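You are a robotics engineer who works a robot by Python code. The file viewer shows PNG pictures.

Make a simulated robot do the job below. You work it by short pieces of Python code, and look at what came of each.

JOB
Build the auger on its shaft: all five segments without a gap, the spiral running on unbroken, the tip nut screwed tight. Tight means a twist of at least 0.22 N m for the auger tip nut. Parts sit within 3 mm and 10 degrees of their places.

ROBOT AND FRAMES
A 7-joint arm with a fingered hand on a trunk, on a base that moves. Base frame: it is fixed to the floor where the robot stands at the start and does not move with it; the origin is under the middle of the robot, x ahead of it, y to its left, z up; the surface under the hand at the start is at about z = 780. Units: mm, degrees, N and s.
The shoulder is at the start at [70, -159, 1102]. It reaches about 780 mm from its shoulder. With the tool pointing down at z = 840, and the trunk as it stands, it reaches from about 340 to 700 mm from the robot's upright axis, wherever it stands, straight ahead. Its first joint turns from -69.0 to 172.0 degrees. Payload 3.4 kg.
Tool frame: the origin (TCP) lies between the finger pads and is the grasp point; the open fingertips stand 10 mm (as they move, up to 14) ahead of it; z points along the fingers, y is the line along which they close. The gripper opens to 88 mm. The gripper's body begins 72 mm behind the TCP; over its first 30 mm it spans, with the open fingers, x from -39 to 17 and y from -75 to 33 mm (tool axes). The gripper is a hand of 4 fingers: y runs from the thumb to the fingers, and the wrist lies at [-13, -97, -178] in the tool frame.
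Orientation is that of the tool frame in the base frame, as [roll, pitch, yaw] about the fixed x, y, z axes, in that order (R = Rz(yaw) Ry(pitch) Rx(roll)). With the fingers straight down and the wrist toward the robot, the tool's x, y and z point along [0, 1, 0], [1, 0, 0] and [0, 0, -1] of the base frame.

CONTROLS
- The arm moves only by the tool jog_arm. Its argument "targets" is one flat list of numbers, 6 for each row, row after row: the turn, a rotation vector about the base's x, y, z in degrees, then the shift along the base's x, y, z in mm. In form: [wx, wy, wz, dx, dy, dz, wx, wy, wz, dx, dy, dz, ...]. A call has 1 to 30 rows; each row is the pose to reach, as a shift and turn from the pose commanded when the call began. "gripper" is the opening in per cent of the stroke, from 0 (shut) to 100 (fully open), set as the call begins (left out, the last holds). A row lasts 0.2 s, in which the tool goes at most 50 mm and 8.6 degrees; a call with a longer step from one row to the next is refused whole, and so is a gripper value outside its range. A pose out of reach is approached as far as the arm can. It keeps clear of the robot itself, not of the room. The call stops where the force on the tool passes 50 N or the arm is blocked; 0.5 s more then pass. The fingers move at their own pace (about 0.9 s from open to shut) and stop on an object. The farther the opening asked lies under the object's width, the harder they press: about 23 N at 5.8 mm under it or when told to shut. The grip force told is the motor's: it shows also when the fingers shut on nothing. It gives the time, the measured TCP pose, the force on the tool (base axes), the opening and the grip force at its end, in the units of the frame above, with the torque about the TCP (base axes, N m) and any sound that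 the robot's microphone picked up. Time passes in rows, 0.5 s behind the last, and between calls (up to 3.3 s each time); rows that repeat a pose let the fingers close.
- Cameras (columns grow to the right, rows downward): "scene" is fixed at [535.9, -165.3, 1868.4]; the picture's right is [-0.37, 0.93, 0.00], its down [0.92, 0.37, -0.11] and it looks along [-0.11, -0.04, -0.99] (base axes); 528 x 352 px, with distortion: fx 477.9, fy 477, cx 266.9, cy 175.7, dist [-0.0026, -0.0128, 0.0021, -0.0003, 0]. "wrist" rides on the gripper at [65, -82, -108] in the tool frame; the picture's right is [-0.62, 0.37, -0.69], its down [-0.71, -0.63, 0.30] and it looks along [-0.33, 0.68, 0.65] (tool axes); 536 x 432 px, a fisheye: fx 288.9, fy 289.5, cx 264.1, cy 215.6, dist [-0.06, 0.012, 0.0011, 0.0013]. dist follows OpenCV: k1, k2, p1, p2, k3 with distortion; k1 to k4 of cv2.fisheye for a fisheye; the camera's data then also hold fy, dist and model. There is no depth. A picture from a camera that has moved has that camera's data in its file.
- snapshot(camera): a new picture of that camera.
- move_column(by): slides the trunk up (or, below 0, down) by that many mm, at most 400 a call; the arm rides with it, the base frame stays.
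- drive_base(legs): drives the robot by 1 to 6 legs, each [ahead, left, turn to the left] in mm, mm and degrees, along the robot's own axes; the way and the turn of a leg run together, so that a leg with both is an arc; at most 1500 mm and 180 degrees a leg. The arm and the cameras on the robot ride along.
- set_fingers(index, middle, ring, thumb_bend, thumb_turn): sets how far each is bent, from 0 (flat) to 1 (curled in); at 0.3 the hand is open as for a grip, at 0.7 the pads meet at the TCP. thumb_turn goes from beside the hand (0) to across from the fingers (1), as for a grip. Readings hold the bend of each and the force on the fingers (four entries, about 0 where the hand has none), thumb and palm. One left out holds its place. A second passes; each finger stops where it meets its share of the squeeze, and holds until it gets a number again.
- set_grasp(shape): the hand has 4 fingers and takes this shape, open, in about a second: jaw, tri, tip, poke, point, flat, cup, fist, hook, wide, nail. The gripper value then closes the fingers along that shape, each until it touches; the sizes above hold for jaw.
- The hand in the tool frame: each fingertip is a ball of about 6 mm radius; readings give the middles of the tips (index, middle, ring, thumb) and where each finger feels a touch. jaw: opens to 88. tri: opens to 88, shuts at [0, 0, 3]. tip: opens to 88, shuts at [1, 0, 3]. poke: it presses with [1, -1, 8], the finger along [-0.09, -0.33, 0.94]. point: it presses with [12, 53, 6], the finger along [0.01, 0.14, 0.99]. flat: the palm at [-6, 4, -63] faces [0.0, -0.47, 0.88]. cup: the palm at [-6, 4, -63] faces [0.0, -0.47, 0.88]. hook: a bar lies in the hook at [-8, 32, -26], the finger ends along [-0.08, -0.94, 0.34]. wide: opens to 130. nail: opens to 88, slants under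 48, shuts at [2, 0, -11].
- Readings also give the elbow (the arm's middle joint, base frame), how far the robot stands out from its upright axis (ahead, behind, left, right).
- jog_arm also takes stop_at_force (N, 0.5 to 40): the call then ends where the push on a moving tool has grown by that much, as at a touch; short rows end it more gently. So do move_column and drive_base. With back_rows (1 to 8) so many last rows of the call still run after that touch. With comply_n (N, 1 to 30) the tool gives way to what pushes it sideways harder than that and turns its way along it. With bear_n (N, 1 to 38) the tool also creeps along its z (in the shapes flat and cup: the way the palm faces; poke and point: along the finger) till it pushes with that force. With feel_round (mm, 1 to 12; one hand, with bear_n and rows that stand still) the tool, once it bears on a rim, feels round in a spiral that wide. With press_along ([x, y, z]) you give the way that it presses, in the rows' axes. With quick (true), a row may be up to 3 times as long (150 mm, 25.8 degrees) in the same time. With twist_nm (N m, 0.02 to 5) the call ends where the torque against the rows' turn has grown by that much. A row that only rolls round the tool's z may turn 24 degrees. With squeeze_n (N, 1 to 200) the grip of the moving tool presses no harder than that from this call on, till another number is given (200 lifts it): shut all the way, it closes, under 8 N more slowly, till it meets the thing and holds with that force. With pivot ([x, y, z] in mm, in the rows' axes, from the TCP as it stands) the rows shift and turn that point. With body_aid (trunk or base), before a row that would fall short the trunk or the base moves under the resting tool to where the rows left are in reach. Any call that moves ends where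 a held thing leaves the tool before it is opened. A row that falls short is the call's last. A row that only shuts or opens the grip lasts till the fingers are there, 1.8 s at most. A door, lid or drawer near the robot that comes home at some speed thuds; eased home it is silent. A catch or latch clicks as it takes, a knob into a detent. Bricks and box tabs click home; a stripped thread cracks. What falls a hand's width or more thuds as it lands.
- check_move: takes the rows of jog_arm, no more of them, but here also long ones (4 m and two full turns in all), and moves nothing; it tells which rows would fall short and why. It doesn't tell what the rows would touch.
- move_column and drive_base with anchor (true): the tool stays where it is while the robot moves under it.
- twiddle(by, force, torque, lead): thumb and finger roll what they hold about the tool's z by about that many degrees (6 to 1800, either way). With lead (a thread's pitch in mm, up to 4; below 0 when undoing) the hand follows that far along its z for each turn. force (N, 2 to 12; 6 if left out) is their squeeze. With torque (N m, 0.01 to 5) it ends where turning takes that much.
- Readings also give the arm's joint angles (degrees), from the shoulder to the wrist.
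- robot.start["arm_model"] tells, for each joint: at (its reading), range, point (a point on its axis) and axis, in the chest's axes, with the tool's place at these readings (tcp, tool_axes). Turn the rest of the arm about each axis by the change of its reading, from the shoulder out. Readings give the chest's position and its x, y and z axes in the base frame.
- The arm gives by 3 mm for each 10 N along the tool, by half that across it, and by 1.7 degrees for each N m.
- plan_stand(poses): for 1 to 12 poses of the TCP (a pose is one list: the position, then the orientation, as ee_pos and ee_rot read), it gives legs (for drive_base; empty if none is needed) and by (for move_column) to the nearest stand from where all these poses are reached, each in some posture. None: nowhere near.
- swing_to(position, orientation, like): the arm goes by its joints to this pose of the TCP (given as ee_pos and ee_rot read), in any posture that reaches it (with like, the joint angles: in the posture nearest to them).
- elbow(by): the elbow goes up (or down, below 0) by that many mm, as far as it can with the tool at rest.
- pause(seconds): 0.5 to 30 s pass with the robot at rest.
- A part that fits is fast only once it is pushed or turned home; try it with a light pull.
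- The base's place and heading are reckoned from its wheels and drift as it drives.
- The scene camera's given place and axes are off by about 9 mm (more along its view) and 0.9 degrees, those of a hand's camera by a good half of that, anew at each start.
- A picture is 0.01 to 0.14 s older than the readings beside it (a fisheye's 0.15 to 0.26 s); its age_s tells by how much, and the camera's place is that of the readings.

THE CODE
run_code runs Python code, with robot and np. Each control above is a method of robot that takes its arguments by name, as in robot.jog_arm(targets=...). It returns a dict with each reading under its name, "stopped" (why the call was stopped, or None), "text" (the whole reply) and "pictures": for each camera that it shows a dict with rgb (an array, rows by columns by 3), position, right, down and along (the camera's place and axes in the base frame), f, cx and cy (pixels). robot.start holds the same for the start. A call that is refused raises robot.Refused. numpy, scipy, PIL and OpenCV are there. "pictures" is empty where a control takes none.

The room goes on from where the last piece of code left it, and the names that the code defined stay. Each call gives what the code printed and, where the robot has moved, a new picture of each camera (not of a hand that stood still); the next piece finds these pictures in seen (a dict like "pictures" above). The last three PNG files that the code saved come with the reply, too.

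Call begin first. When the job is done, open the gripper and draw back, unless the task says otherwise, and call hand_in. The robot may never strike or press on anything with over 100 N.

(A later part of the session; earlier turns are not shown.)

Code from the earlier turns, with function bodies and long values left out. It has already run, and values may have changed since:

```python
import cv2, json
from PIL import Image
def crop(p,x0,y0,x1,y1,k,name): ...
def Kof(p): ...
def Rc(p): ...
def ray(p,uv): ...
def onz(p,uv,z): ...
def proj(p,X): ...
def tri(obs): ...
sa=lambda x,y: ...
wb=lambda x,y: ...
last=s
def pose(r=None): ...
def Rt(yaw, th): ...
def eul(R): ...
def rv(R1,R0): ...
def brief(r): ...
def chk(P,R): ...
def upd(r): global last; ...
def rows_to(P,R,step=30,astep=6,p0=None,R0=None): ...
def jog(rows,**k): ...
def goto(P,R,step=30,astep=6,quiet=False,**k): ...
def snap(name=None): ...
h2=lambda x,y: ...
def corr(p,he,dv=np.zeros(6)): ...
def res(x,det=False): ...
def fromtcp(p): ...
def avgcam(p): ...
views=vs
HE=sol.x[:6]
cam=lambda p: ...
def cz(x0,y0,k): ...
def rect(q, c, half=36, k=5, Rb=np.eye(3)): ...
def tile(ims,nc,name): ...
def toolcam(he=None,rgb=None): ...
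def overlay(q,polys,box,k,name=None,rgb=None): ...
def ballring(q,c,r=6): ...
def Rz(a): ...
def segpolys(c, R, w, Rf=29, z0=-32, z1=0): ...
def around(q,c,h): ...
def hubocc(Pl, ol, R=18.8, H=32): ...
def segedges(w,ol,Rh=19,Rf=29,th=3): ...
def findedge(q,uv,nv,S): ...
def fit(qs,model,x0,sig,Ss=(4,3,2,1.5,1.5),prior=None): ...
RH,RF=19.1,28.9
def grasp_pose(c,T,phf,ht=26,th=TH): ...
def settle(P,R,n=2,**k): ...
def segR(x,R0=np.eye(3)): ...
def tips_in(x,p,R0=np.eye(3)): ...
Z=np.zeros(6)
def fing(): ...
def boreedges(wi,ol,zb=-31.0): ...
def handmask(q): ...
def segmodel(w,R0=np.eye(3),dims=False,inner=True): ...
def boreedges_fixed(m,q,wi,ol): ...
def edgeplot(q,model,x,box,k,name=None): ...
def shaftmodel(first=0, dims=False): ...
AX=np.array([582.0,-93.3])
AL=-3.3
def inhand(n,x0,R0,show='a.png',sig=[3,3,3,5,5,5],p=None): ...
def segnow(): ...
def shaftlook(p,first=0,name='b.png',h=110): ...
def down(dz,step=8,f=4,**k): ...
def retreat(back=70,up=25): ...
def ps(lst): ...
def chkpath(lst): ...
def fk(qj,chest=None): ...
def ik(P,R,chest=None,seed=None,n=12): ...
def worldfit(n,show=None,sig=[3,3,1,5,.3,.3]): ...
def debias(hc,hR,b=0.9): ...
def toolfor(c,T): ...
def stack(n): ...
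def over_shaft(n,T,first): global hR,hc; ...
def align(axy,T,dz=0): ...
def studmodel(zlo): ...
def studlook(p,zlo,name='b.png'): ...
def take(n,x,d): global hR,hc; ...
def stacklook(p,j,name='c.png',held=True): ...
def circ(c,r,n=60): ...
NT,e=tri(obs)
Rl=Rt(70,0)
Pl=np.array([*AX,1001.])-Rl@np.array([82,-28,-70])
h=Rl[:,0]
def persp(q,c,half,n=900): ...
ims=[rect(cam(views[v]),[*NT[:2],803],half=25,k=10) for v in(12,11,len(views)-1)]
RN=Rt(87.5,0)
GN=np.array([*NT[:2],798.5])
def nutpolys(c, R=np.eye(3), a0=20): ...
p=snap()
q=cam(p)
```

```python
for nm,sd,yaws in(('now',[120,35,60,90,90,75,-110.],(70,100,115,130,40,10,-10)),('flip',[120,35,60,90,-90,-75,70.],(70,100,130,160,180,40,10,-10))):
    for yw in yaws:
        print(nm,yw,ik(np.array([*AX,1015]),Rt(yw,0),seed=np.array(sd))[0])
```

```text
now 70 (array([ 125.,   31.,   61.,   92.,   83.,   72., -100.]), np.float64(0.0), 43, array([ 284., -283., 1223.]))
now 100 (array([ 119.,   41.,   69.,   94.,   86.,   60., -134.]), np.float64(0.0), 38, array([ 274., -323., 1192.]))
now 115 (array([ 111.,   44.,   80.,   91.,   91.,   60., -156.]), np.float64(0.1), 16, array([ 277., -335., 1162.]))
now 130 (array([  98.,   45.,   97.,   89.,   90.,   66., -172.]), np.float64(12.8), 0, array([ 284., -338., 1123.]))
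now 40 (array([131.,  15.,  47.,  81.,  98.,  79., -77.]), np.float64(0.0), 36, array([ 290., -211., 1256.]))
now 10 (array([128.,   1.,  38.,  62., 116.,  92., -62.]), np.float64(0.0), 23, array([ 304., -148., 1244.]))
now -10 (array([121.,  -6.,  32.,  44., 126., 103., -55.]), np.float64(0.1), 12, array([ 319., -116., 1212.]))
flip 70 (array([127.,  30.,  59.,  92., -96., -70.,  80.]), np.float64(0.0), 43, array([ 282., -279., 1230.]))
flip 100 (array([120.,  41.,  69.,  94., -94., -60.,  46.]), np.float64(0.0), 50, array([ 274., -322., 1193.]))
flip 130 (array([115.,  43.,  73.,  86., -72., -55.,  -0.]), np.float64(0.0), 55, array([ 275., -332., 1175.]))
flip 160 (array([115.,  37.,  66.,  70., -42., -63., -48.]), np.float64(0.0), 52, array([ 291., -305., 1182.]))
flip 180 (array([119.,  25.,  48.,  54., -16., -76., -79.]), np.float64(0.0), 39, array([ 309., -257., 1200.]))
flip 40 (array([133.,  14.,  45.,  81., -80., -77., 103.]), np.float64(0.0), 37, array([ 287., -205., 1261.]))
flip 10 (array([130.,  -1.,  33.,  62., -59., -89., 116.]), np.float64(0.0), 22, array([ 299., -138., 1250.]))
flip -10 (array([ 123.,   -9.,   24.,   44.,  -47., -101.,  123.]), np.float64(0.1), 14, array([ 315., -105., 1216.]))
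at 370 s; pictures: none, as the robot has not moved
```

```python
r=goto(GN+[0,0,80],RN,step=20)
Ph=np.array([520,-390,1120.]);Rh_=Rt(80,10)
r=goto(Ph,Rh_,step=35);print(last['joint angles'])
j=np.array(last['joint angles']);j[4]-=180;j[5]*=-1;j[6]+=180
r=upd(robot.swing_to(position=Ph.tolist(),orientation=eul(Rh_).tolist(),like=j.tolist()));brief(r);print(r['joint angles'],r['elbow'],r['chest position'])
print(chkpath([(GN+[0,0,60],RN),(GN,RN),(GN+[0,0,260],RN),([*AX,1060],Rt(170,0)),([*AX,1015],Rt(170,0)),([*AX,1015],Rt(90,0)),([*AX,1015],Rt(20,0))]))
r=goto(GN+[0,0,60],RN,step=35)
r=goto(GN+[0,0,25],RN,step=12);settle(GN+[0,0,25],RN);print(last['joint angles'])
def nutmodel(R0=np.eye(3)):
    def m(x,q,vis):
        R=segR(x,R0);ol=R.T@(q['position']-x[:3])
        if vis: m.ol=ol
        ol=m.ol;t=np.linspace(0,2*np.pi,96,endpoint=False);rr=17.6+1.5*np.cos(8*t);dr=-12*np.sin(8*t)
        e=np.c_[np.cos(t),np.sin(t),0*t];et=np.c_[-np.sin(t),np.cos(t),0*t];T1=dr[:,None]*e+rr[:,None]*et;T1/=np.linalg.norm(T1,axis=1,keepdims=True)
        u=ol[:2]/np.linalg.norm(ol[:2]);cs=e[:,:2]@u
        P=[rr[:,None]*e+[0,0,-19.5],(14.3*e+[0,0,-18])[::2],(4.1*e)[::4]];T=[T1,et[::2],et[::4]];v=[cs>-.75,cs[::2]>.1,cs[::4]<.5]
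        P=np.vstack(P);T=np.vstack(T)
        return x[:3]+P@R.T,T@R.T,np.concatenate(v)
    return m
def nutfit(x0,sig=[3,3,.5,5,.2,.2],name='a.png'):
    p=snap();q=corr(fromtcp(p),HE);q['mask']=handmask(q);m=nutmodel();x,i=fit([q],m,x0,sig);print('nut',x,i['n'],i['med'],'rel',x[:3]-p['tcp'][0])
    if name: edgeplot(q,m,x,np.array(around(q,x[:3]-[0,0,20],60)),7,name)
    return x,p
x,p=nutfit([*NT,20,0,0])
```

```text
t 370.7 pos [599.3, -377.7, 877.1] rot [179.8, 0.1, 87.1] F [-0.6, 0.3, -0.4] T [0.01, -0.03, -0.02] open 59.5 gf 0.0 stop None
t 372.9 pos [518.2, -391.5, 1120.8] rot [-179.9, -9.7, 80.3] F [0.8, -1.5, -0.1] T [0.0, 0.02, 0.02] open 59.5 gf 0.0 stop None
[149.8, 69.7, 51.1, 79.3, 102.9, 73.4, -161.6]
t 377.4 pos [520.0, -389.6, 1119.7] rot [179.9, -10.1, 80.2] F [0.4, -0.4, -0.6] T [-0.02, 0.02, 0.0] open 59.5 gf 0.1 stop None
[152.3, 69.0, 47.2, 79.4, -75.4, -71.8, 18.5] [143.4, -410.8, 1184.2] [-0.2, -1.8, 1088.0]
every row is in reach
t 380.4 pos [599.7, -379.0, 859.1] rot [-179.9, 0.1, 87.3] F [0.4, -0.9, -0.7] T [0.0, 0.0, 0.03] open 59.5 gf 0.0 stop None
t 381.5 pos [598.9, -380.8, 823.1] rot [-179.9, 0.1, 87.2] F [-0.7, -0.3, 0.0] T [0.01, 0.02, 0.04] open 59.5 gf 0.1 stop None
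t 382.7 pos [596.5, -379.7, 823.2] rot [179.7, -0.3, 87.7] F [0.6, 1.1, -0.7] T [0.03, 0.0, -0.02] open 59.5 gf 0.1 stop None
[110.1, 57.7, 39.9, 73.1, -78.6, -26.0, 15.5]
view 65
nut [ 597.71 -379.3   822.95   18.94   -0.01    0.02] 81 0.25 rel [ 1.31  0.4  -0.15]
at 383 s; pictures: scene, wrist, a.png
```

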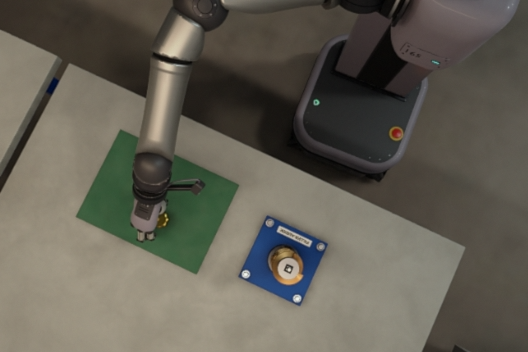

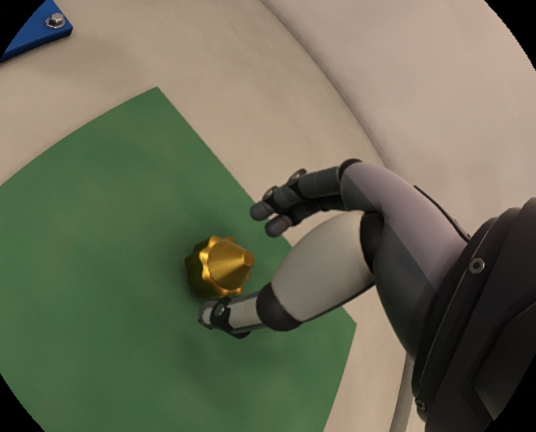

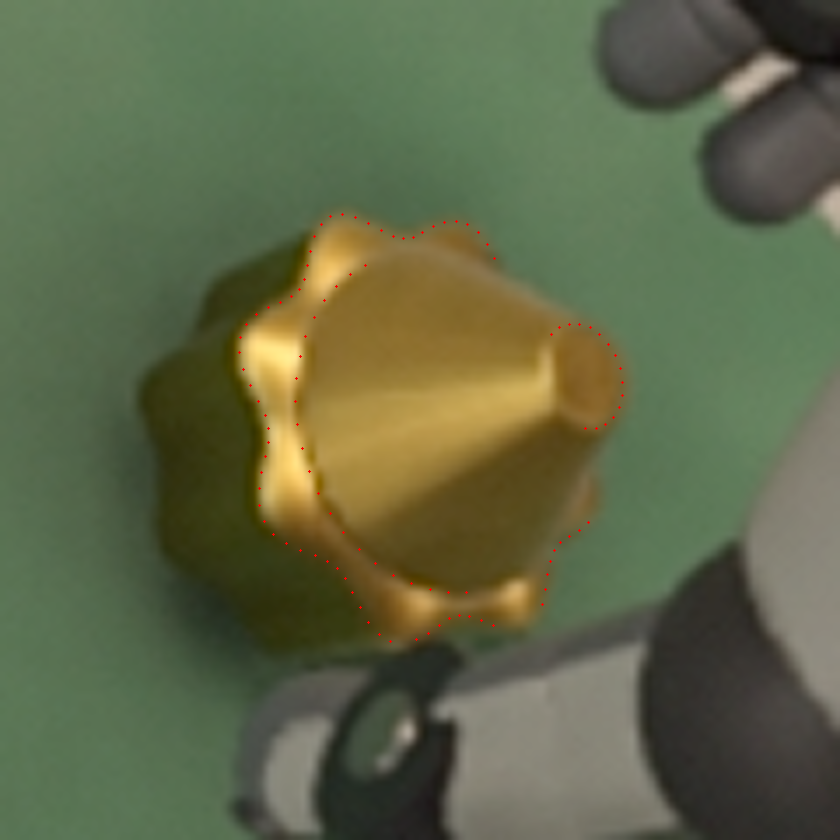

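```python
r=jog([np.r_[0,0,-1*t,1.4*t,.4*t,-24.2*t] for t in(.2,.4,.6,.8,1,1)],stop_at_force=4);brief(r)
r=jog([Z]*3,gripper=53)
x,p=nutfit(x,name=None)
r=jog([Z]*8,gripper=0,squeeze_n=15);brief(r);fing()
x1,p=nutfit(x,name='b.png');zpick=last['ee_pos'][2]
r=jog([[0,0,0,0,0,d] for d in (0,0,2,5,10,15,20,20,20)]);brief(r);fing();print(r.get('mean force'))
x2,p=nutfit(x1+[0,0,last['ee_pos'][2]-zpick,0,0,0],sig=[3,3,.7,5,2,2])
```

```text
t 385.2 pos [597.4, -378.6, 798.6] rot [179.9, -0.4, 86.6] F [0.1, 0.0, 0.0] T [0.01, 0.02, -0.02] open 59.5 gf 0.0 stop None
view 66
nut [ 597.17 -378.89  823.06   19.22   -0.01    0.04] 66 0.32 rel [-0.43 -0.09 24.26]
t 389.4 pos [597.8, -378.7, 798.4] rot [179.9, -0.4, 86.6] F [0.4, 0.5, 0.8] T [-0.01, 0.03, 0.0] open 27.4 gf 10.5 stop None
ff [5.7, 6.3, 0.0, 0.0, 10.7, 0.1] tips [[6.8, 19.6, 3.1], [-6.7, 20.6, 2.6], [-21.4, -4.3, -55.1], [0.7, -21.2, 2.2]] touch [[5.6, 17.3, 2.9], [-6.9, 15.5, 3.0], None, [0.1, -16.6, 1.5]]
view 67
nut [ 597.32 -379.4   823.03   15.5    -0.01    0.06] 47 0.27 rel [-0.48 -0.7  24.63]
t 391.8 pos [599.8, -377.3, 817.4] rot [179.9, -0.4, 86.6] F [-0.8, 0.7, -1.0] T [0.0, -0.01, 0.0] open 25.3 gf 14.5 stop None
ff [6.1, 7.7, 0.0, 0.0, 13.8, 0.0] tips [[7.7, 18.4, 4.6], [-8.5, 19.6, 2.8], [-21.4, -4.3, -55.1], [1.2, -20.8, 3.3]] touch [[4.7, 15.6, 4.3], [-7.2, 16.5, 2.7], None, [0.7, -17.7, 3.1]]
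[-0.21, 0.52, -2.42]
view 68
nut [ 599.74 -378.22  842.14   14.42   -0.56    1.96] 48 0.29 rel [-0.06 -0.82 24.64]
at 392 s; pictures: scene, wrist, b.png, a.png
```

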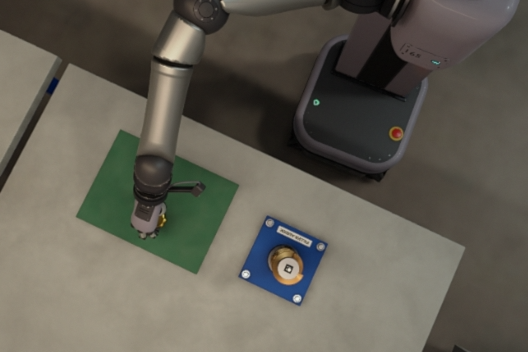

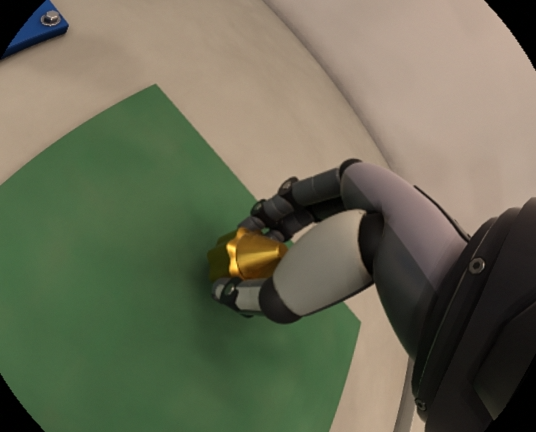

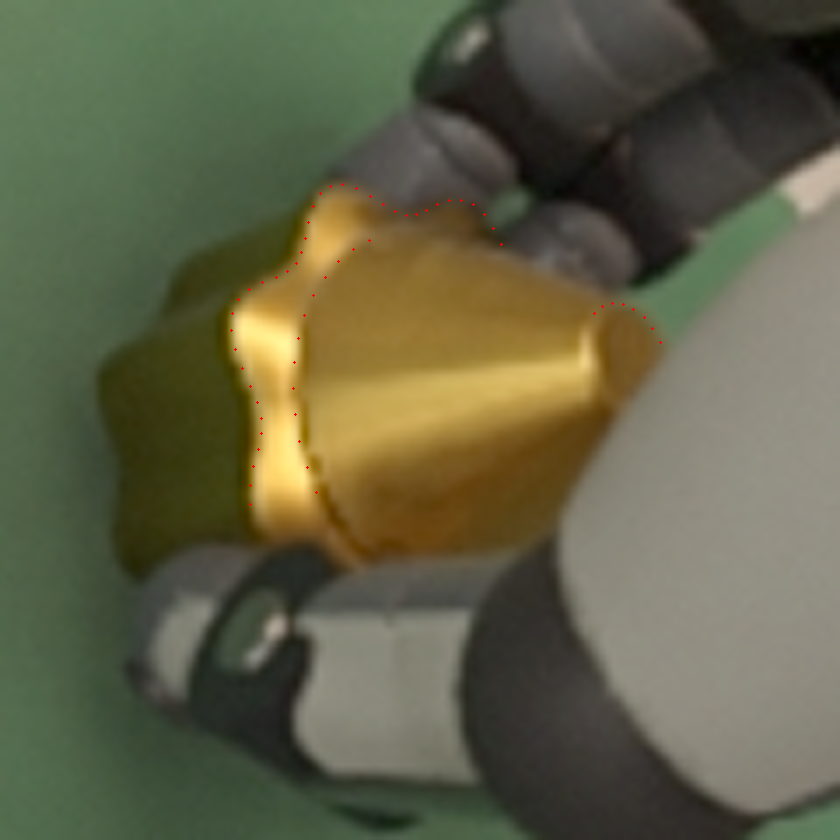

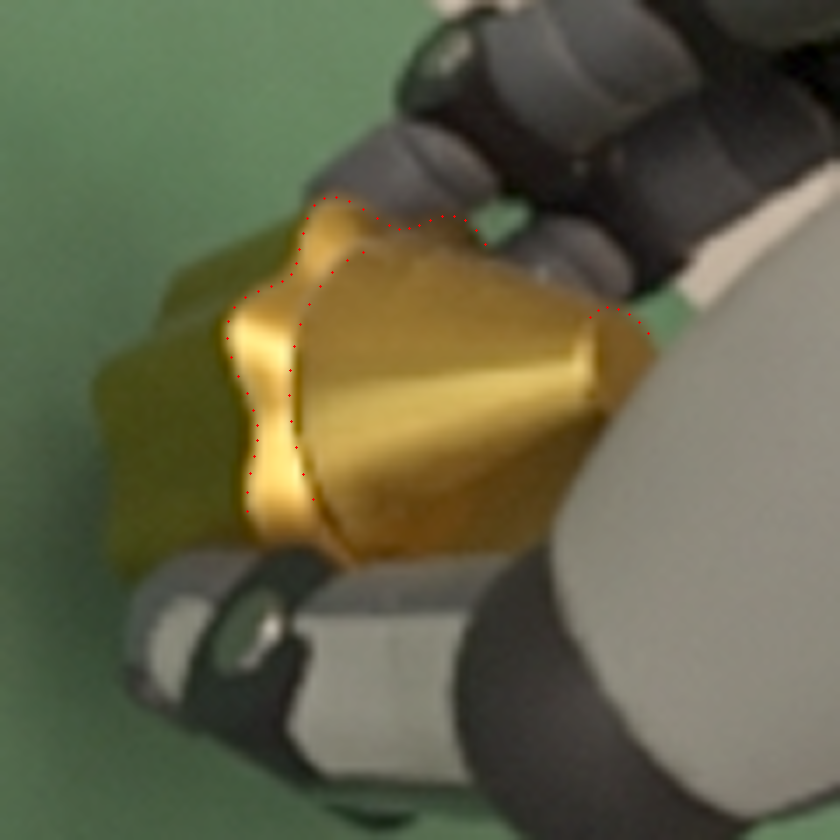

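```python
P,R=p['tcp'];nc,nR=R.T@(x2[:3]-P),R.T@segR(x2);print(nc,nR[:,2])
r=goto([590,-360,1060],Rt(95,0),step=25)
r=goto([*AX,1060],Rt(165,0),step=20,astep=5)
r=goto([*AX,1050],Rt(165,0),step=5);settle([*AX,1050],Rt(165,0));print(last['joint angles']);fing()
def nutnow(name='a.png',sig=[2,2,.7,5,2,2]):
    global nc,nR
    P,R=pose();Rw=R@nR;c=P+R@nc
    a=Rw[:,2];x0=[*c,np.degrees(np.arctan2(Rw[1,0],Rw[0,0])),-np.degrees(a[1]),np.degrees(a[0])]
    x,p=nutfit(x0,sig=sig,name=name);P,R=p['tcp'];nc,nR=R.T@(x[:3]-P),R.T@segR(x)
    print('nut tool',nc,nR[:,2],'knob centre',x[:3]-28*segR(x)[:,2]);return x,p
x,p=nutnow()
def toplook(p,name='c.png'):
    q=corr(fromtcp(p),HE);mk=handmask(q);P,R=p['tcp']
    for zz,rr in((-20,21),(-30,21),(-40,21),(-2,7)): cv2.fillPoly(mk,[proj(q,P+(nc+circ([0,0,zz],rr)@nR.T)@R.T).astype(np.int32)],1)
    q['mask']=mk
    def m(x,q_,vis):
        R=Rz(x[3]);ol=R.T@(q['position']-[*AX,993]);P,T=segedges(13.1,ol,RH,RF,th=2.5);v=~hubocc(P,ol)
        e=np.array([-ol[1],ol[0],0]);e/=np.linalg.norm(e);z=np.linspace(3,13,8)
        P=np.r_[P,4*e+np.outer(z,[0,0,1]),-4*e+np.outer(z,[0,0,1])];T=np.r_[T,np.tile([0,0,1.],(16,1))];v=np.r_[v,np.ones(16,bool)]
        return x[:3]+P@R.T,T@R.T,v
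    x,i=fit([q],m,[*AX,992.8,AL+90],[2,2,.6,2],Ss=(5,4,3,2,1.5));print('top',x,i)
    if name: edgeplot(q,m,x,np.array(around(q,[*AX,1000],70)),6,name)
    return x
tx=toplook(p)
```

```text
[ -0.65   0.03 -24.64] [ 0.02  0.04 -1.  ]
t 394.9 pos [587.7, -362.1, 1061.7] rot [179.7, 0.0, 95.0] F [0.5, 0.3, -1.4] T [0.0, 0.01, 0.0] open 24.9 gf 15.5 stop None
t 398.3 pos [582.9, -93.2, 1059.5] rot [-179.6, 0.1, 164.7] F [0.2, 0.3, -2.3] T [0.02, -0.03, 0.01] open 25.4 gf 14.5 stop None
t 399.4 pos [582.2, -93.5, 1050.5] rot [179.9, 0.4, 165.3] F [-1.0, -0.7, -1.8] T [0.03, 0.0, 0.02] open 25.4 gf 15.0 stop None
t 400.7 pos [582.2, -93.5, 1049.5] rot [-180.0, -0.2, 164.9] F [0.7, 0.6, -1.9] T [0.0, 0.01, 0.02] open 25.6 gf 15.1 stop None
[115.6, 34.1, 71.1, 62.9, -41.3, -72.0, -51.6]
ff [6.5, 8.8, 0.1, 0.0, 14.9, 0.0] tips [[7.3, 18.2, 2.5], [-8.3, 19.1, 2.6], [-21.4, -4.3, -55.1], [-0.2, -21.5, 3.1]] touch [[4.8, 14.6, 2.2], [-8.4, 15.7, 2.6], None, [0.4, -16.5, 3.4]]
view 69
nut [ 583.89  -94.38 1073.66   93.12   -1.09   -0.05] 56 0.34 rel [ 1.59 -0.58 24.36]
nut tool [ -1.6   -0.15 -24.36] [ 0.01  0.02 -1.  ] knob centre [ 583.91  -94.91 1045.66]
top [582.03 -92.37 992.09  87.78] {'n': 115, 'med': 0.48, 'sd': array([0.18, 0.15, 0.39, 0.98])}
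at 401 s; pictures: scene, wrist, a.png, c.png
```

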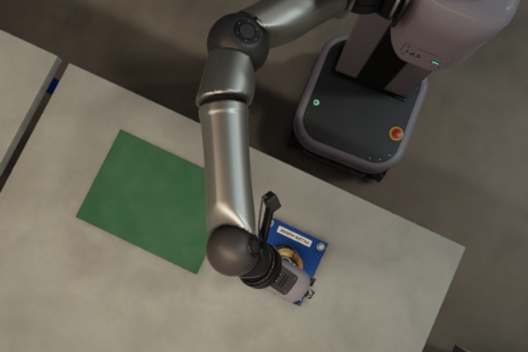

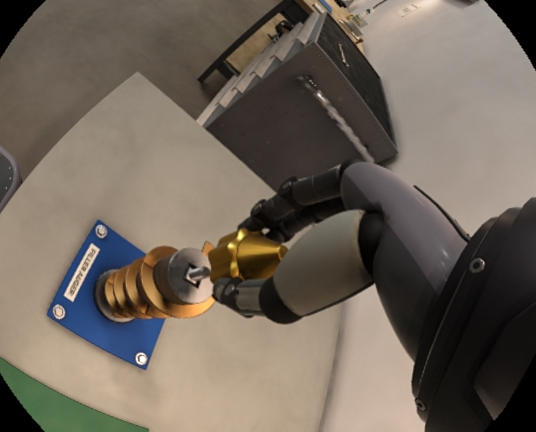

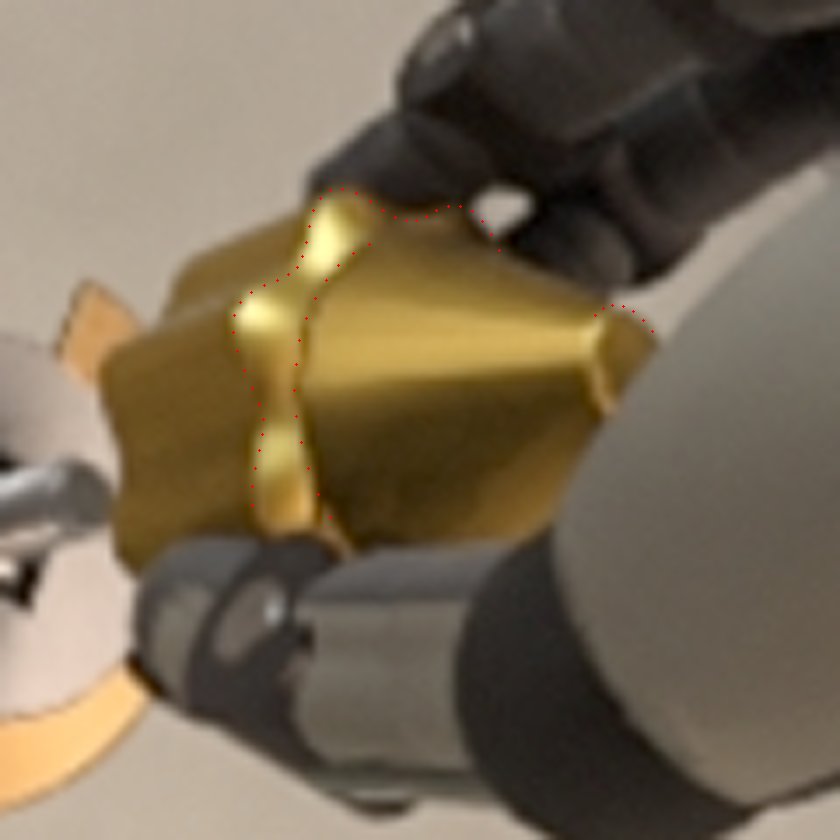

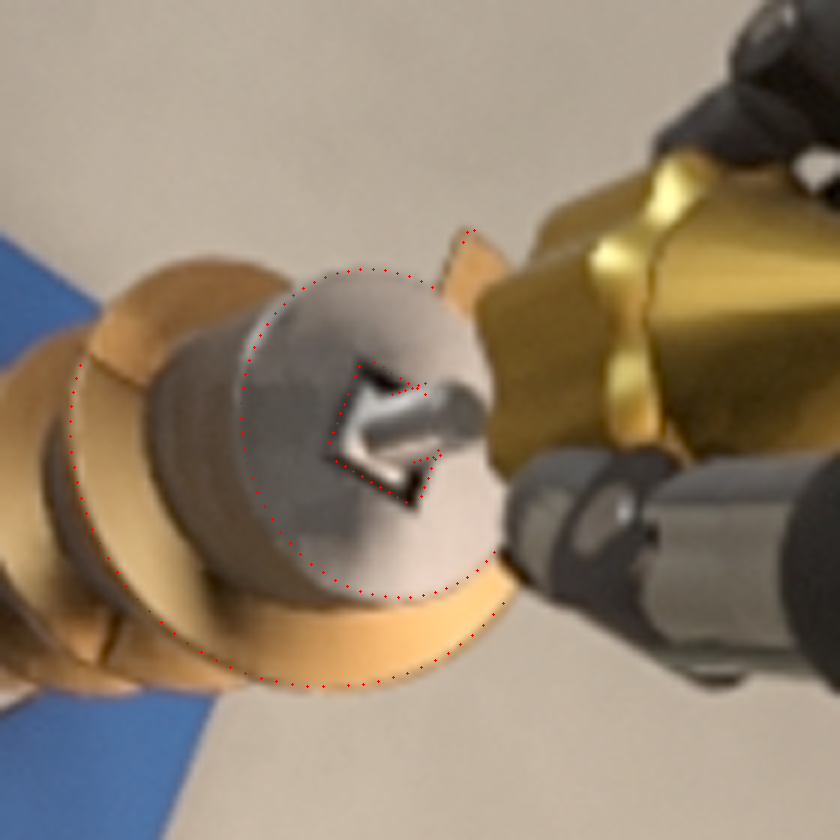

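```python
r=jog([[0,0,0,-1.2,2.1,-6],[0,0,0,-1.2,2.1,-12],[0,0,0,-1.2,2.1,-12]]);brief(r)
x,p=nutnow(None);tx=toplook(p,None)
r=down(30,step=1.2,f=3);upd(robot.pause(seconds=.5));brief(last);print(last.get('mean force'));fing()
```

```text
t 402.1 pos [581.0, -91.4, 1037.5] rot [-180.0, -0.2, 164.9] F [-0.3, -0.3, -2.9] T [-0.02, -0.01, 0.0] open 25.5 gf 15.4 stop None
view 70
nut [ 582.84  -92.02 1061.43   92.5    -1.23    0.53] 55 0.33 rel [ 1.84 -0.32 24.03]
nut tool [ -1.78   0.17 -24.03] [ 0.    0.02 -1.  ] knob centre [ 582.58  -92.62 1033.43]
top [582.25 -92.78 992.57  87.08] {'n': 81, 'med': 0.48, 'sd': array([0.21, 0.15, 0.44, 1.7 ])}
t 405.8 pos [581.0, -92.6, 1024.6] rot [-179.9, -0.2, 164.9] F [0.0, -0.2, -1.9] T [0.0, 0.0, -0.01] open 25.6 gf 15.3 stop stopped in row 13: the force on the tool changed by as much as was asked; the commanded pose now lies on the row's line, as far along as the tool got
t 406.3 pos [580.8, -92.5, 1024.5] rot [-180.0, -0.2, 164.9] F [0.3, 0.3, -0.1] T [0.01, -0.01, 0.0] open 25.6 gf 14.8 stop None
[0.17, -0.13, -1.32]
ff [6.3, 8.7, 0.1, 0.0, 15.1, 0.1] tips [[7.3, 18.2, 2.5], [-8.3, 19.1, 2.6], [-21.4, -4.3, -55.1], [0.1, -21.0, 2.8]] touch [[4.7, 15.0, 2.5], [-8.5, 16.2, 3.2], None, [0.4, -17.5, 3.1]]
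at 406 s; pictures: scene, wrist
```

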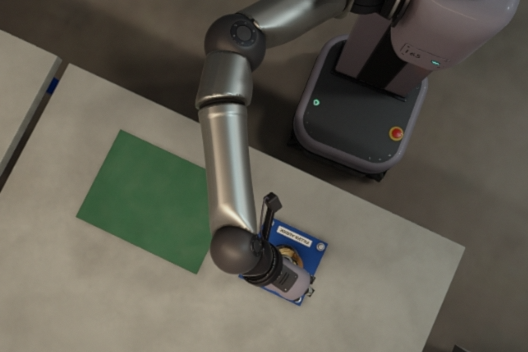

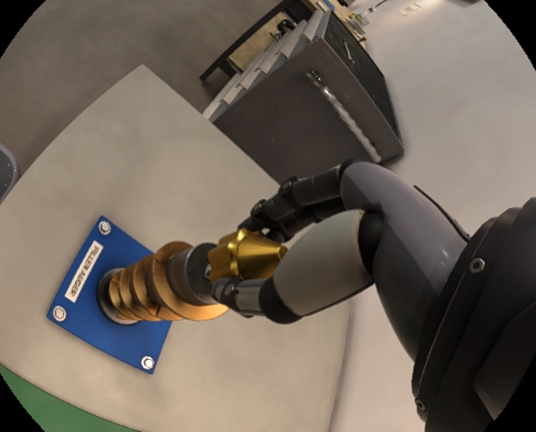

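```python
r=jog([Z]*5,bear_n=4);brief(r);print(r.get('mean force'));fing()
x,p=nutnow('a.png')
```

```text
t 407.4 pos [580.5, -92.1, 1024.2] rot [-180.0, -0.1, 164.9] F [1.3, 1.0, 2.8] T [0.0, 0.01, -0.02] open 25.7 gf 15.3 stop None
[0.48, -0.57, 0.65]
ff [6.5, 9.0, 0.1, 0.0, 15.2, 0.0] tips [[7.6, 17.3, 2.8], [-8.3, 19.1, 2.6], [-21.4, -4.3, -55.1], [0.1, -21.0, 2.8]] touch [[4.4, 15.3, 3.3], [-8.1, 16.0, 2.9], None, [0.3, -17.0, 3.3]]
view 71
nut [ 583.23  -90.01 1048.39   92.31   -0.97    0.44] 53 0.3 rel [ 2.53  0.29 23.49]
nut tool [ -2.29   0.94 -23.5 ] [ 0.    0.02 -1.  ] knob centre [ 583.02  -90.48 1020.4 ]
at 408 s; pictures: scene, wrist, a.png
```

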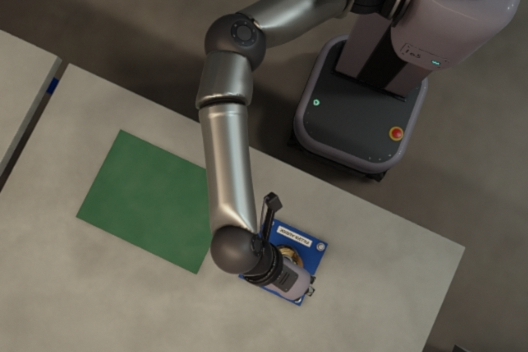

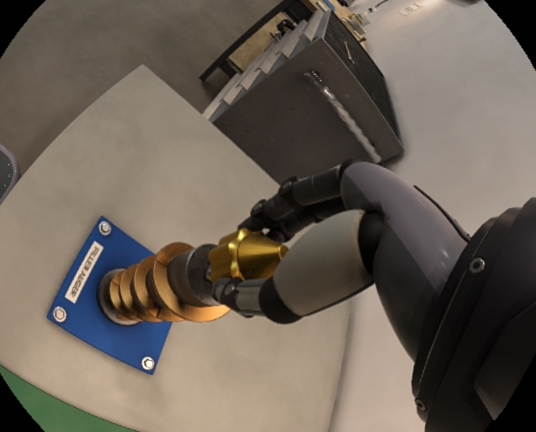

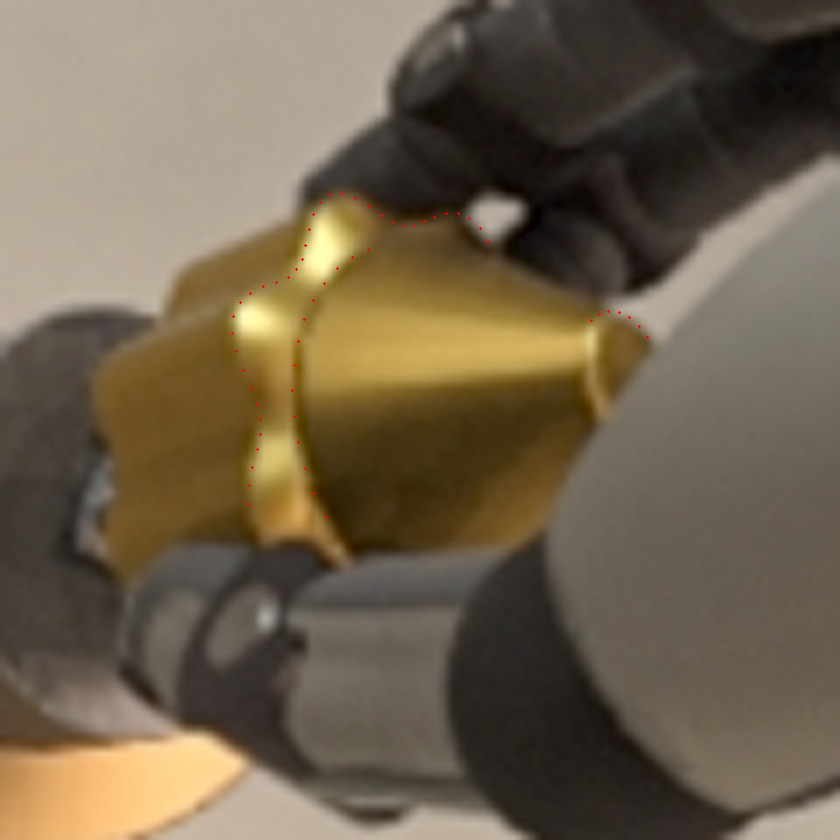

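```python
r=jog([Z]*5,bear_n=5,feel_round=3);print(r['text'])
```

```text
time: 414.9
ee_pos: [578.6, -92.9, 1013.6]
ee_rot: [-180.0, -0.2, 164.9]
contact_force: [-1.1, -0.8, 0.8]
mean force: [-0.2, 0.26, 0.77]
ft_torque: [-0.02, -0.04, 0.0]
opening: 25.6
gripper_force: 15.2
shape: tri
bend: [0.59, 0.58, 1.0, 0.58, 1.0]
finger forces: [6.2, 8.1, 0.0, 0.0, 13.8, 0.1]
fingertips: [[6.9, 18.2, 3.5], [-7.3, 19.4, 2.7], [-21.4, -4.3, -55.1], [0.8, -20.8, 3.2]]
touch: [[4.9, 13.9, 2.9], [-5.9, 16.2, 2.9], -, [-0.4, -17.5, 3.0]]
joint angles: [113.7, 36.1, 68.6, 67.6, -41.4, -66.7, -52.6]
elbow: [298.6, -302.3, 1174.7]
joints allow a turn about the tool's z of: [190.0, -40.0]
the tool went since the first touch: [-1.4, -1.6, -10.7]
trunk travel left (down, up): [-712.0, 128.0]
robot x, y, heading: [-1.0, 1.0, 0.1]
stands out: [623.0, 225.0, 226.0, 375.0]
chest position: [1.5, -1.0, 1088.7]
chest axes: [[1.0, 0.0, -0.0006], [0.0, 1.0, 0.0011], [0.0006, -0.0011, 1.0]]
stopped in row 5: it sank and bears again, or is held from two sides; the commanded pose is now the measured one
at 415 s; pictures: scene, wrist
```

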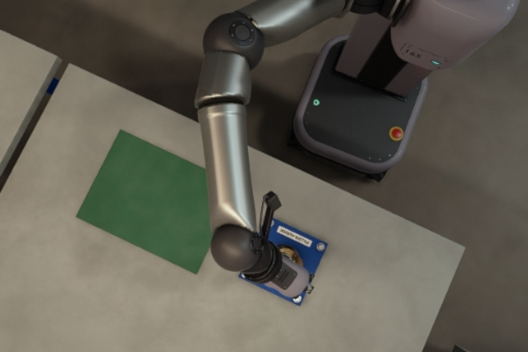

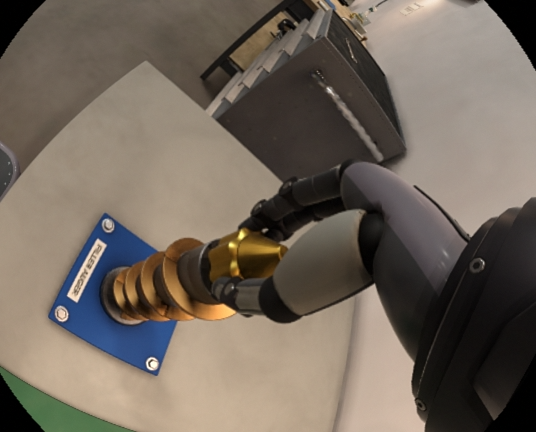

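```python
def turn(a,step=5,piv=(-2,0),**k):
    P,R=pose();pv=R@np.array([piv[0],piv[1],0.]);n=int(np.ceil(abs(a)/step))
    r=jog([[0,0,a*i/n,0,0,0] for i in range(1,n+1)],pivot=[float(v) for v in pv],**k);brief(r)
    if 'sound' in r['text'] or 'heard' in r['text']: print(r['text'])
    return r
r=turn(-40,bear_n=3,twist_nm=0.2);print(r['text'])
```

```text
t 417.3 pos [580.7, -89.9, 1014.1] rot [-179.9, 0.3, 124.9] F [0.6, 0.9, 1.7] T [0.04, -0.03, 0.06] open 25.4 gf 14.6 stop None
time: 417.3
ee_pos: [580.7, -89.9, 1014.1]
ee_rot: [-179.9, 0.3, 124.9]
contact_force: [0.6, 0.9, 1.7]
ft_torque: [0.04, -0.03, 0.06]
opening: 25.4
gripper_force: 14.6
shape: tri
bend: [0.59, 0.57, 1.0, 0.58, 1.0]
finger forces: [6.1, 8.5, 0.0, 0.1, 13.9, 0.0]
fingertips: [[6.9, 18.2, 3.5], [-7.3, 19.4, 2.7], [-21.4, -4.3, -55.1], [-0.1, -20.5, 3.3]]
touch: [[5.0, 14.2, 3.4], [-6.5, 16.8, 2.7], -, [-0.9, -17.3, 2.8]]
joint angles: [132.3, 36.2, 47.0, 88.8, -57.6, -41.3, 2.1]
elbow: [259.3, -304.8, 1235.0]
joints allow a turn about the tool's z of: [150.0, -80.0]
trunk travel left (down, up): [-712.0, 128.0]
robot x, y, heading: [-1.0, 1.0, 0.1]
stands out: [630.0, 225.0, 226.0, 386.0]
chest position: [1.2, -0.7, 1088.7]
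chest axes: [[1.0, 0.0, -0.0003], [0.0, 1.0, 0.0008], [0.0003, -0.0008, 1.0]]
at 417 s; pictures: scene, wrist
```

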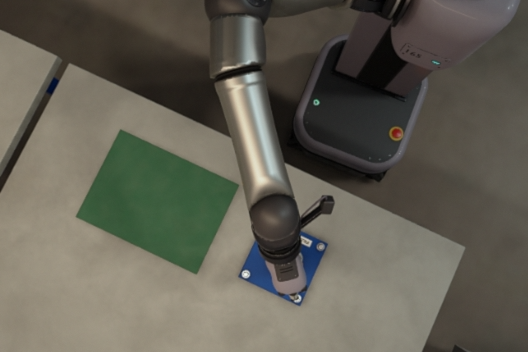

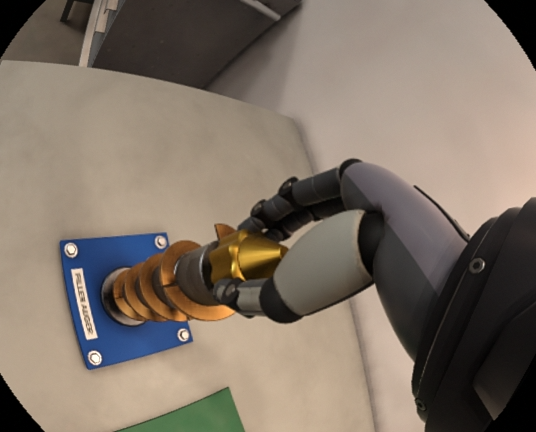

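```python
r=turn(-50,bear_n=3,twist_nm=0.2);fing()
if not r['stopped']: r=turn(-50,bear_n=3,twist_nm=0.2);fing()
upd(robot.pause(seconds=1));brief(last);print(last.get('mean force'),last['joint angles'])
r=jog([[0,0,0,0,0,.6*i] for i in range(1,7)],stop_at_force=6);brief(r);upd(robot.pause(seconds=.5));print(last.get('mean force'),last['ee_pos'])
```

```text
t 419.9 pos [582.9, -89.9, 1013.4] rot [180.0, -0.3, 75.3] F [1.9, 0.4, -0.1] T [-0.04, -0.03, 0.06] open 25.6 gf 14.5 stop None
ff [6.3, 9.4, 0.1, 0.0, 13.3, 0.0] tips [[6.9, 18.2, 3.5], [-7.5, 19.7, 3.1], [-21.4, -4.3, -55.1], [0.0, -19.5, 2.7]] touch [[5.6, 15.1, 2.5], [-6.7, 17.6, 3.4], None, [-0.7, -17.5, 2.3]]
t 422.5 pos [584.6, -91.8, 1012.7] rot [179.9, -0.1, 25.0] F [3.3, -1.7, 2.3] T [-0.02, -0.02, 0.02] open 25.5 gf 14.7 stop None
ff [6.8, 9.9, 0.0, 0.0, 13.2, 0.0] tips [[6.9, 18.2, 3.5], [-7.5, 19.7, 3.1], [-21.4, -4.3, -55.1], [0.0, -19.5, 2.7]] touch [[5.1, 14.5, 3.1], [-6.6, 17.4, 3.5], None, [0.3, -15.8, 2.1]]
t 423.5 pos [584.6, -91.8, 1012.7] rot [179.9, -0.1, 24.9] F [2.1, -1.9, 2.0] T [-0.06, -0.05, 0.03] open 25.5 gf 14.6 stop None
[2.62, -2.18, 1.98] [140.0, -10.4, 15.5, 72.4, -42.7, -68.2, 100.7]
t 425.1 pos [585.4, -92.0, 1012.1] rot [-180.0, 0.0, 24.9] F [4.6, -2.3, -2.4] T [0.0, -0.02, 0.07] open 24.4 gf 14.7 stop None
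[4.82, -1.52, -2.42] [585.3, -92.0, 1012.2]
at 426 s; pictures: scene, wrist
```

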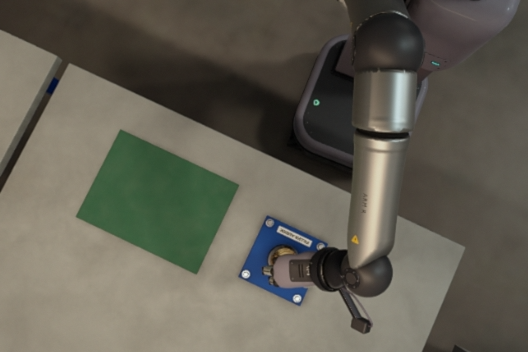

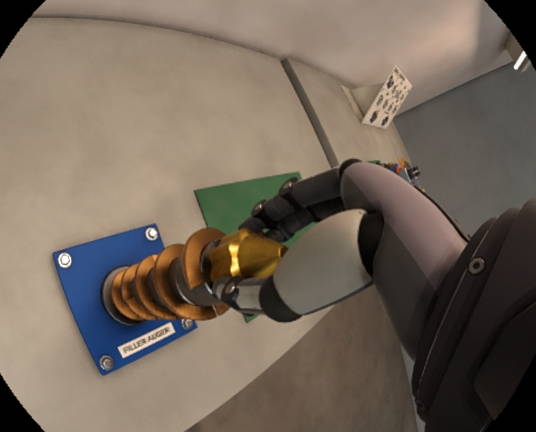

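```python
AXN=np.array([582.0,-93.2])
r=jog([[0,0,0,.8,-.4,-1.5]]*2);r=jog([Z]*4,gripper=66);brief(r)
def rewind(z,yaw=160):
    r=goto([*AXN,z],Rt((yaw+eul(pose()[1])[2])/2,0),astep=7.5,quiet=True)
    r=goto([*AXN,z],Rt(yaw,0),astep=7.5,quiet=True);settle([*AXN,z],Rt(yaw,0),n=1)
def gap(name='a.png',a0=None):
    # nut height over the top segment, both on one axis
    p=snap();q=corr(fromtcp(p),HE);mk=handmask(q);q['mask']=mk;nm=nutmodel();best=None
    m2=mk.copy()
    for zz in(995,1005,1016): cv2.fillPoly(m2,[proj(q,circ([*AXN,zz],21.5)).astype(np.int32)],1)
    def m(x,q_,vis):
        R=Rz(AL+90);ol=R.T@(q['position']-[*AX,993]);P,T=segedges(13.1,ol,RH,RF,th=2.5);v=~hubocc(P,ol);v[72:108]=False
        Pw=x[:3]+P@R.T;uv=proj(q,Pw).astype(int);v&=m2[np.clip(uv[:,1],0,431),np.clip(uv[:,0],0,535)]==0
        P2,T2,v2=nm(np.array([x[0],x[1],x[2]+x[3],x[4],0,0]),q_,vis)
        return np.r_[Pw,P2],np.r_[T@R.T,T2],np.r_[v,v2]
    for a in (0,11,22,33):
      for hh in(41,44):
        x,i=fit([q],m,[*AXN,992.6,hh,a],[2,2,1,4,10],Ss=(4,3,2,1.5));sc=i['med']/i['n']
        if best is None or sc<best[0]: best=(sc,x,i)
    _,x,i=best;print('axis',x[:3],'nut tip over segment %.2f'%x[3],'lobe %.1f'%(x[4]%45),i['n'],i['med'])
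    if name: edgeplot(q,m,x,np.array(around(q,[*AX,1005],65)),7,name)
    return x
rewind(1014);g=gap();print(last['joint angles'])
```

```text
t 427.9 pos [585.1, -92.1, 1012.4] rot [-179.9, 0.0, 25.0] F [0.1, -0.1, 0.4] T [0.0, 0.0, 0.0] open 58.0 gf 0.0 stop None
t 434.1 pos [581.8, -93.8, 1012.8] rot [179.9, 0.0, 160.0] F [0.4, 0.7, 0.7] T [0.0, -0.03, 0.02] open 58.0 gf 0.0 stop None
view 72
axis [581.11 -93.79 993.04] nut tip over segment 42.76 lobe 40.9 104 0.38
[116.6, 36.5, 64.1, 70.1, -40.3, -62.2, -48.5]
at 435 s; pictures: scene, wrist, a.png
```

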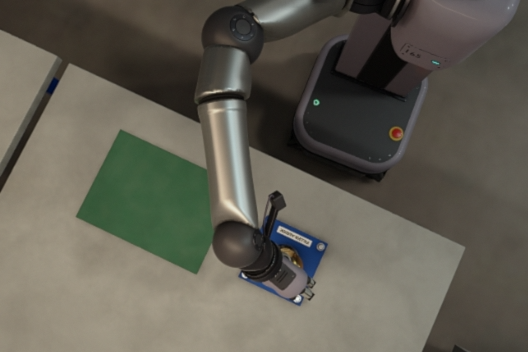

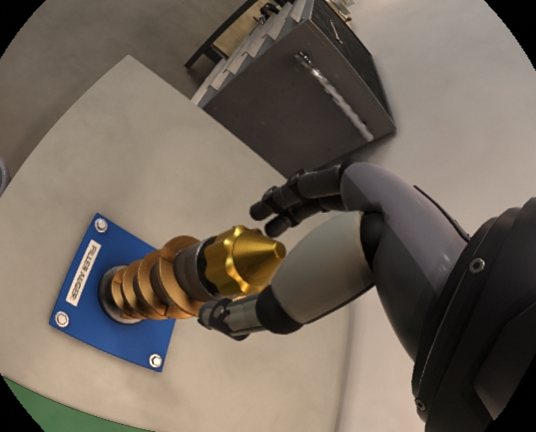

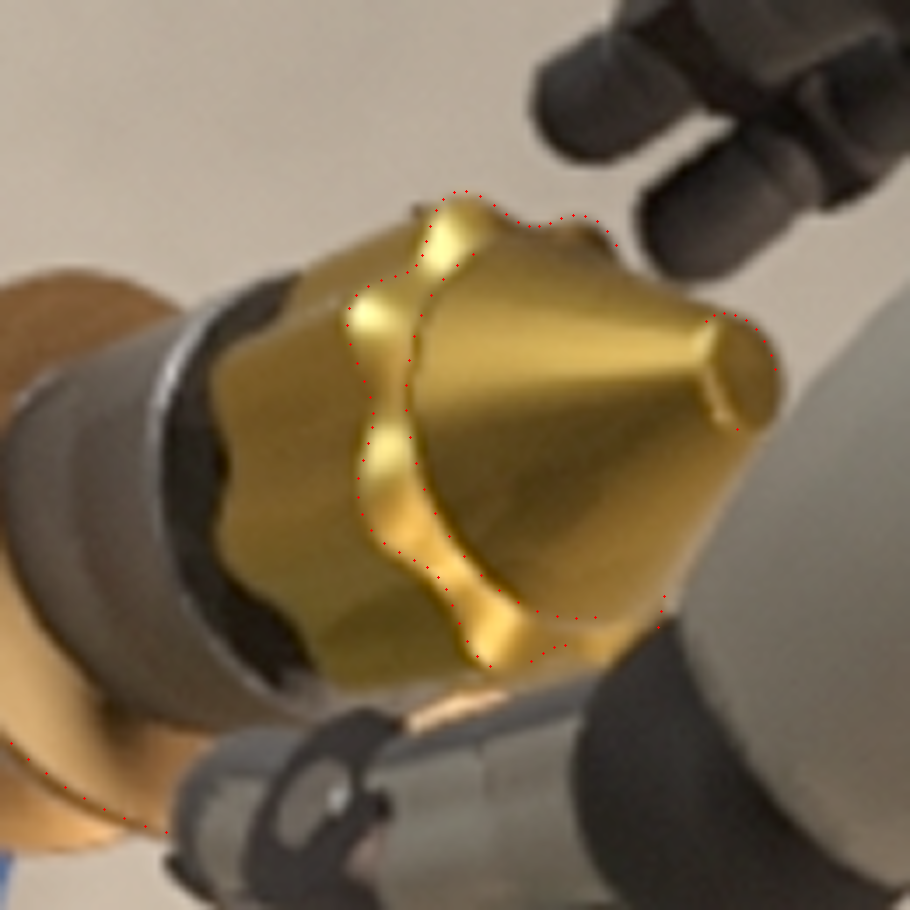

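```python
def regrip(g,z,sq=15):
    yw=(g[4]+22.5-125)%45+125
    P0,R0=pose();P=np.r_[g[:2],z];row=np.r_[rv(Rt(yw,0),R0),P-P0]
    n=int(np.ceil(np.linalg.norm(row[:3])/7.5))+1;jog([row*i/n for i in range(1,n+1)]+[row],gripper=55)
    r=jog([Z]*8,gripper=0,squeeze_n=sq);brief(r);fing();return yw
def stroke(g,z,tw=0.15,end=28):
    yw=regrip(g,z)
    r=turn(end-yw,piv=(-.7,0),bear_n=3,twist_nm=tw);st=r['stopped'];fing()
    if st: return st,None
    jog([Z]*4,gripper=66);rewind(z,150);return None,gap()
for k in range(2):
    st,g2=stroke(g,1011.5)
    if st: break
    g=g2
```

```text
t 438.0 pos [581.0, -92.6, 1012.8] rot [-179.9, 0.3, 153.2] F [-1.2, 1.8, -0.5] T [0.04, 0.02, 0.06] open 27.1 gf 15.0 stop None
ff [6.8, 7.4, 0.0, 0.1, 13.7, 0.0] tips [[8.5, 17.5, 3.4], [-6.6, 19.3, 3.2], [-21.5, -4.6, -53.6], [0.4, -21.1, 2.4]] touch [[6.3, 16.2, 2.8], [-7.0, 16.1, 4.0], None, [-0.1, -18.5, 2.0]]
t 444.0 pos [583.5, -93.4, 1010.7] rot [-179.9, 0.2, 27.5] F [2.1, -1.2, 3.1] T [-0.03, 0.02, 0.02] open 26.5 gf 14.6 stop None
ff [9.1, 7.9, 0.1, 0.0, 13.8, 0.0] tips [[7.7, 19.2, 3.1], [-6.1, 18.1, 3.6], [-21.9, -3.8, -55.3], [0.5, -21.7, 1.5]] touch [[5.1, 15.6, 3.2], [-7.1, 16.1, 3.7], None, [0.2, -17.2, 1.6]]
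t 452.1 pos [581.6, -93.4, 1012.6] rot [179.9, -0.2, 150.0] F [-0.2, 0.2, 0.4] T [-0.06, -0.01, 0.01] open 57.8 gf 0.1 stop None
view 73
axis [582.21 -92.97 993.43] nut tip over segment 42.14 lobe 2.2 98 0.37
t 456.5 pos [581.9, -91.5, 1011.4] rot [179.9, 0.0, 159.6] F [-0.3, 0.0, 0.7] T [0.04, -0.02, -0.02] open 26.3 gf 10.8 stop None
ff [4.4, 4.7, 0.0, 0.1, 9.7, 0.0] tips [[7.9, 19.5, 3.8], [-6.7, 18.8, 2.8], [-21.1, -3.5, -54.4], [0.6, -21.3, 2.4]] touch [[5.2, 16.0, 4.2], [-7.2, 13.9, 3.1], None, [0.3, -18.5, 2.1]]
t 462.5 pos [582.0, -93.7, 1009.2] rot [179.9, -0.1, 28.0] F [0.1, -1.5, 2.9] T [-0.09, 0.02, 0.03] open 27.1 gf 14.6 stop None
ff [6.7, 8.7, 0.0, 0.0, 13.6, 0.0] tips [[8.8, 18.9, 2.3], [-8.0, 20.4, 3.5], [-21.1, -3.5, -54.4], [0.1, -20.7, 1.8]] touch [[5.9, 15.8, 2.7], [-6.8, 17.5, 3.5], None, [-0.6, -17.2, 2.3]]
t 469.9 pos [581.3, -92.9, 1011.6] rot [-179.8, -0.1, 150.1] F [-0.1, -0.9, 0.3] T [0.0, 0.04, -0.02] open 57.1 gf 0.1 stop None
view 74
axis [581.32 -92.25 993.45] nut tip over segment 41.74 lobe 3.0 101 0.39
at 470 s; pictures: scene, wrist, a.png
```

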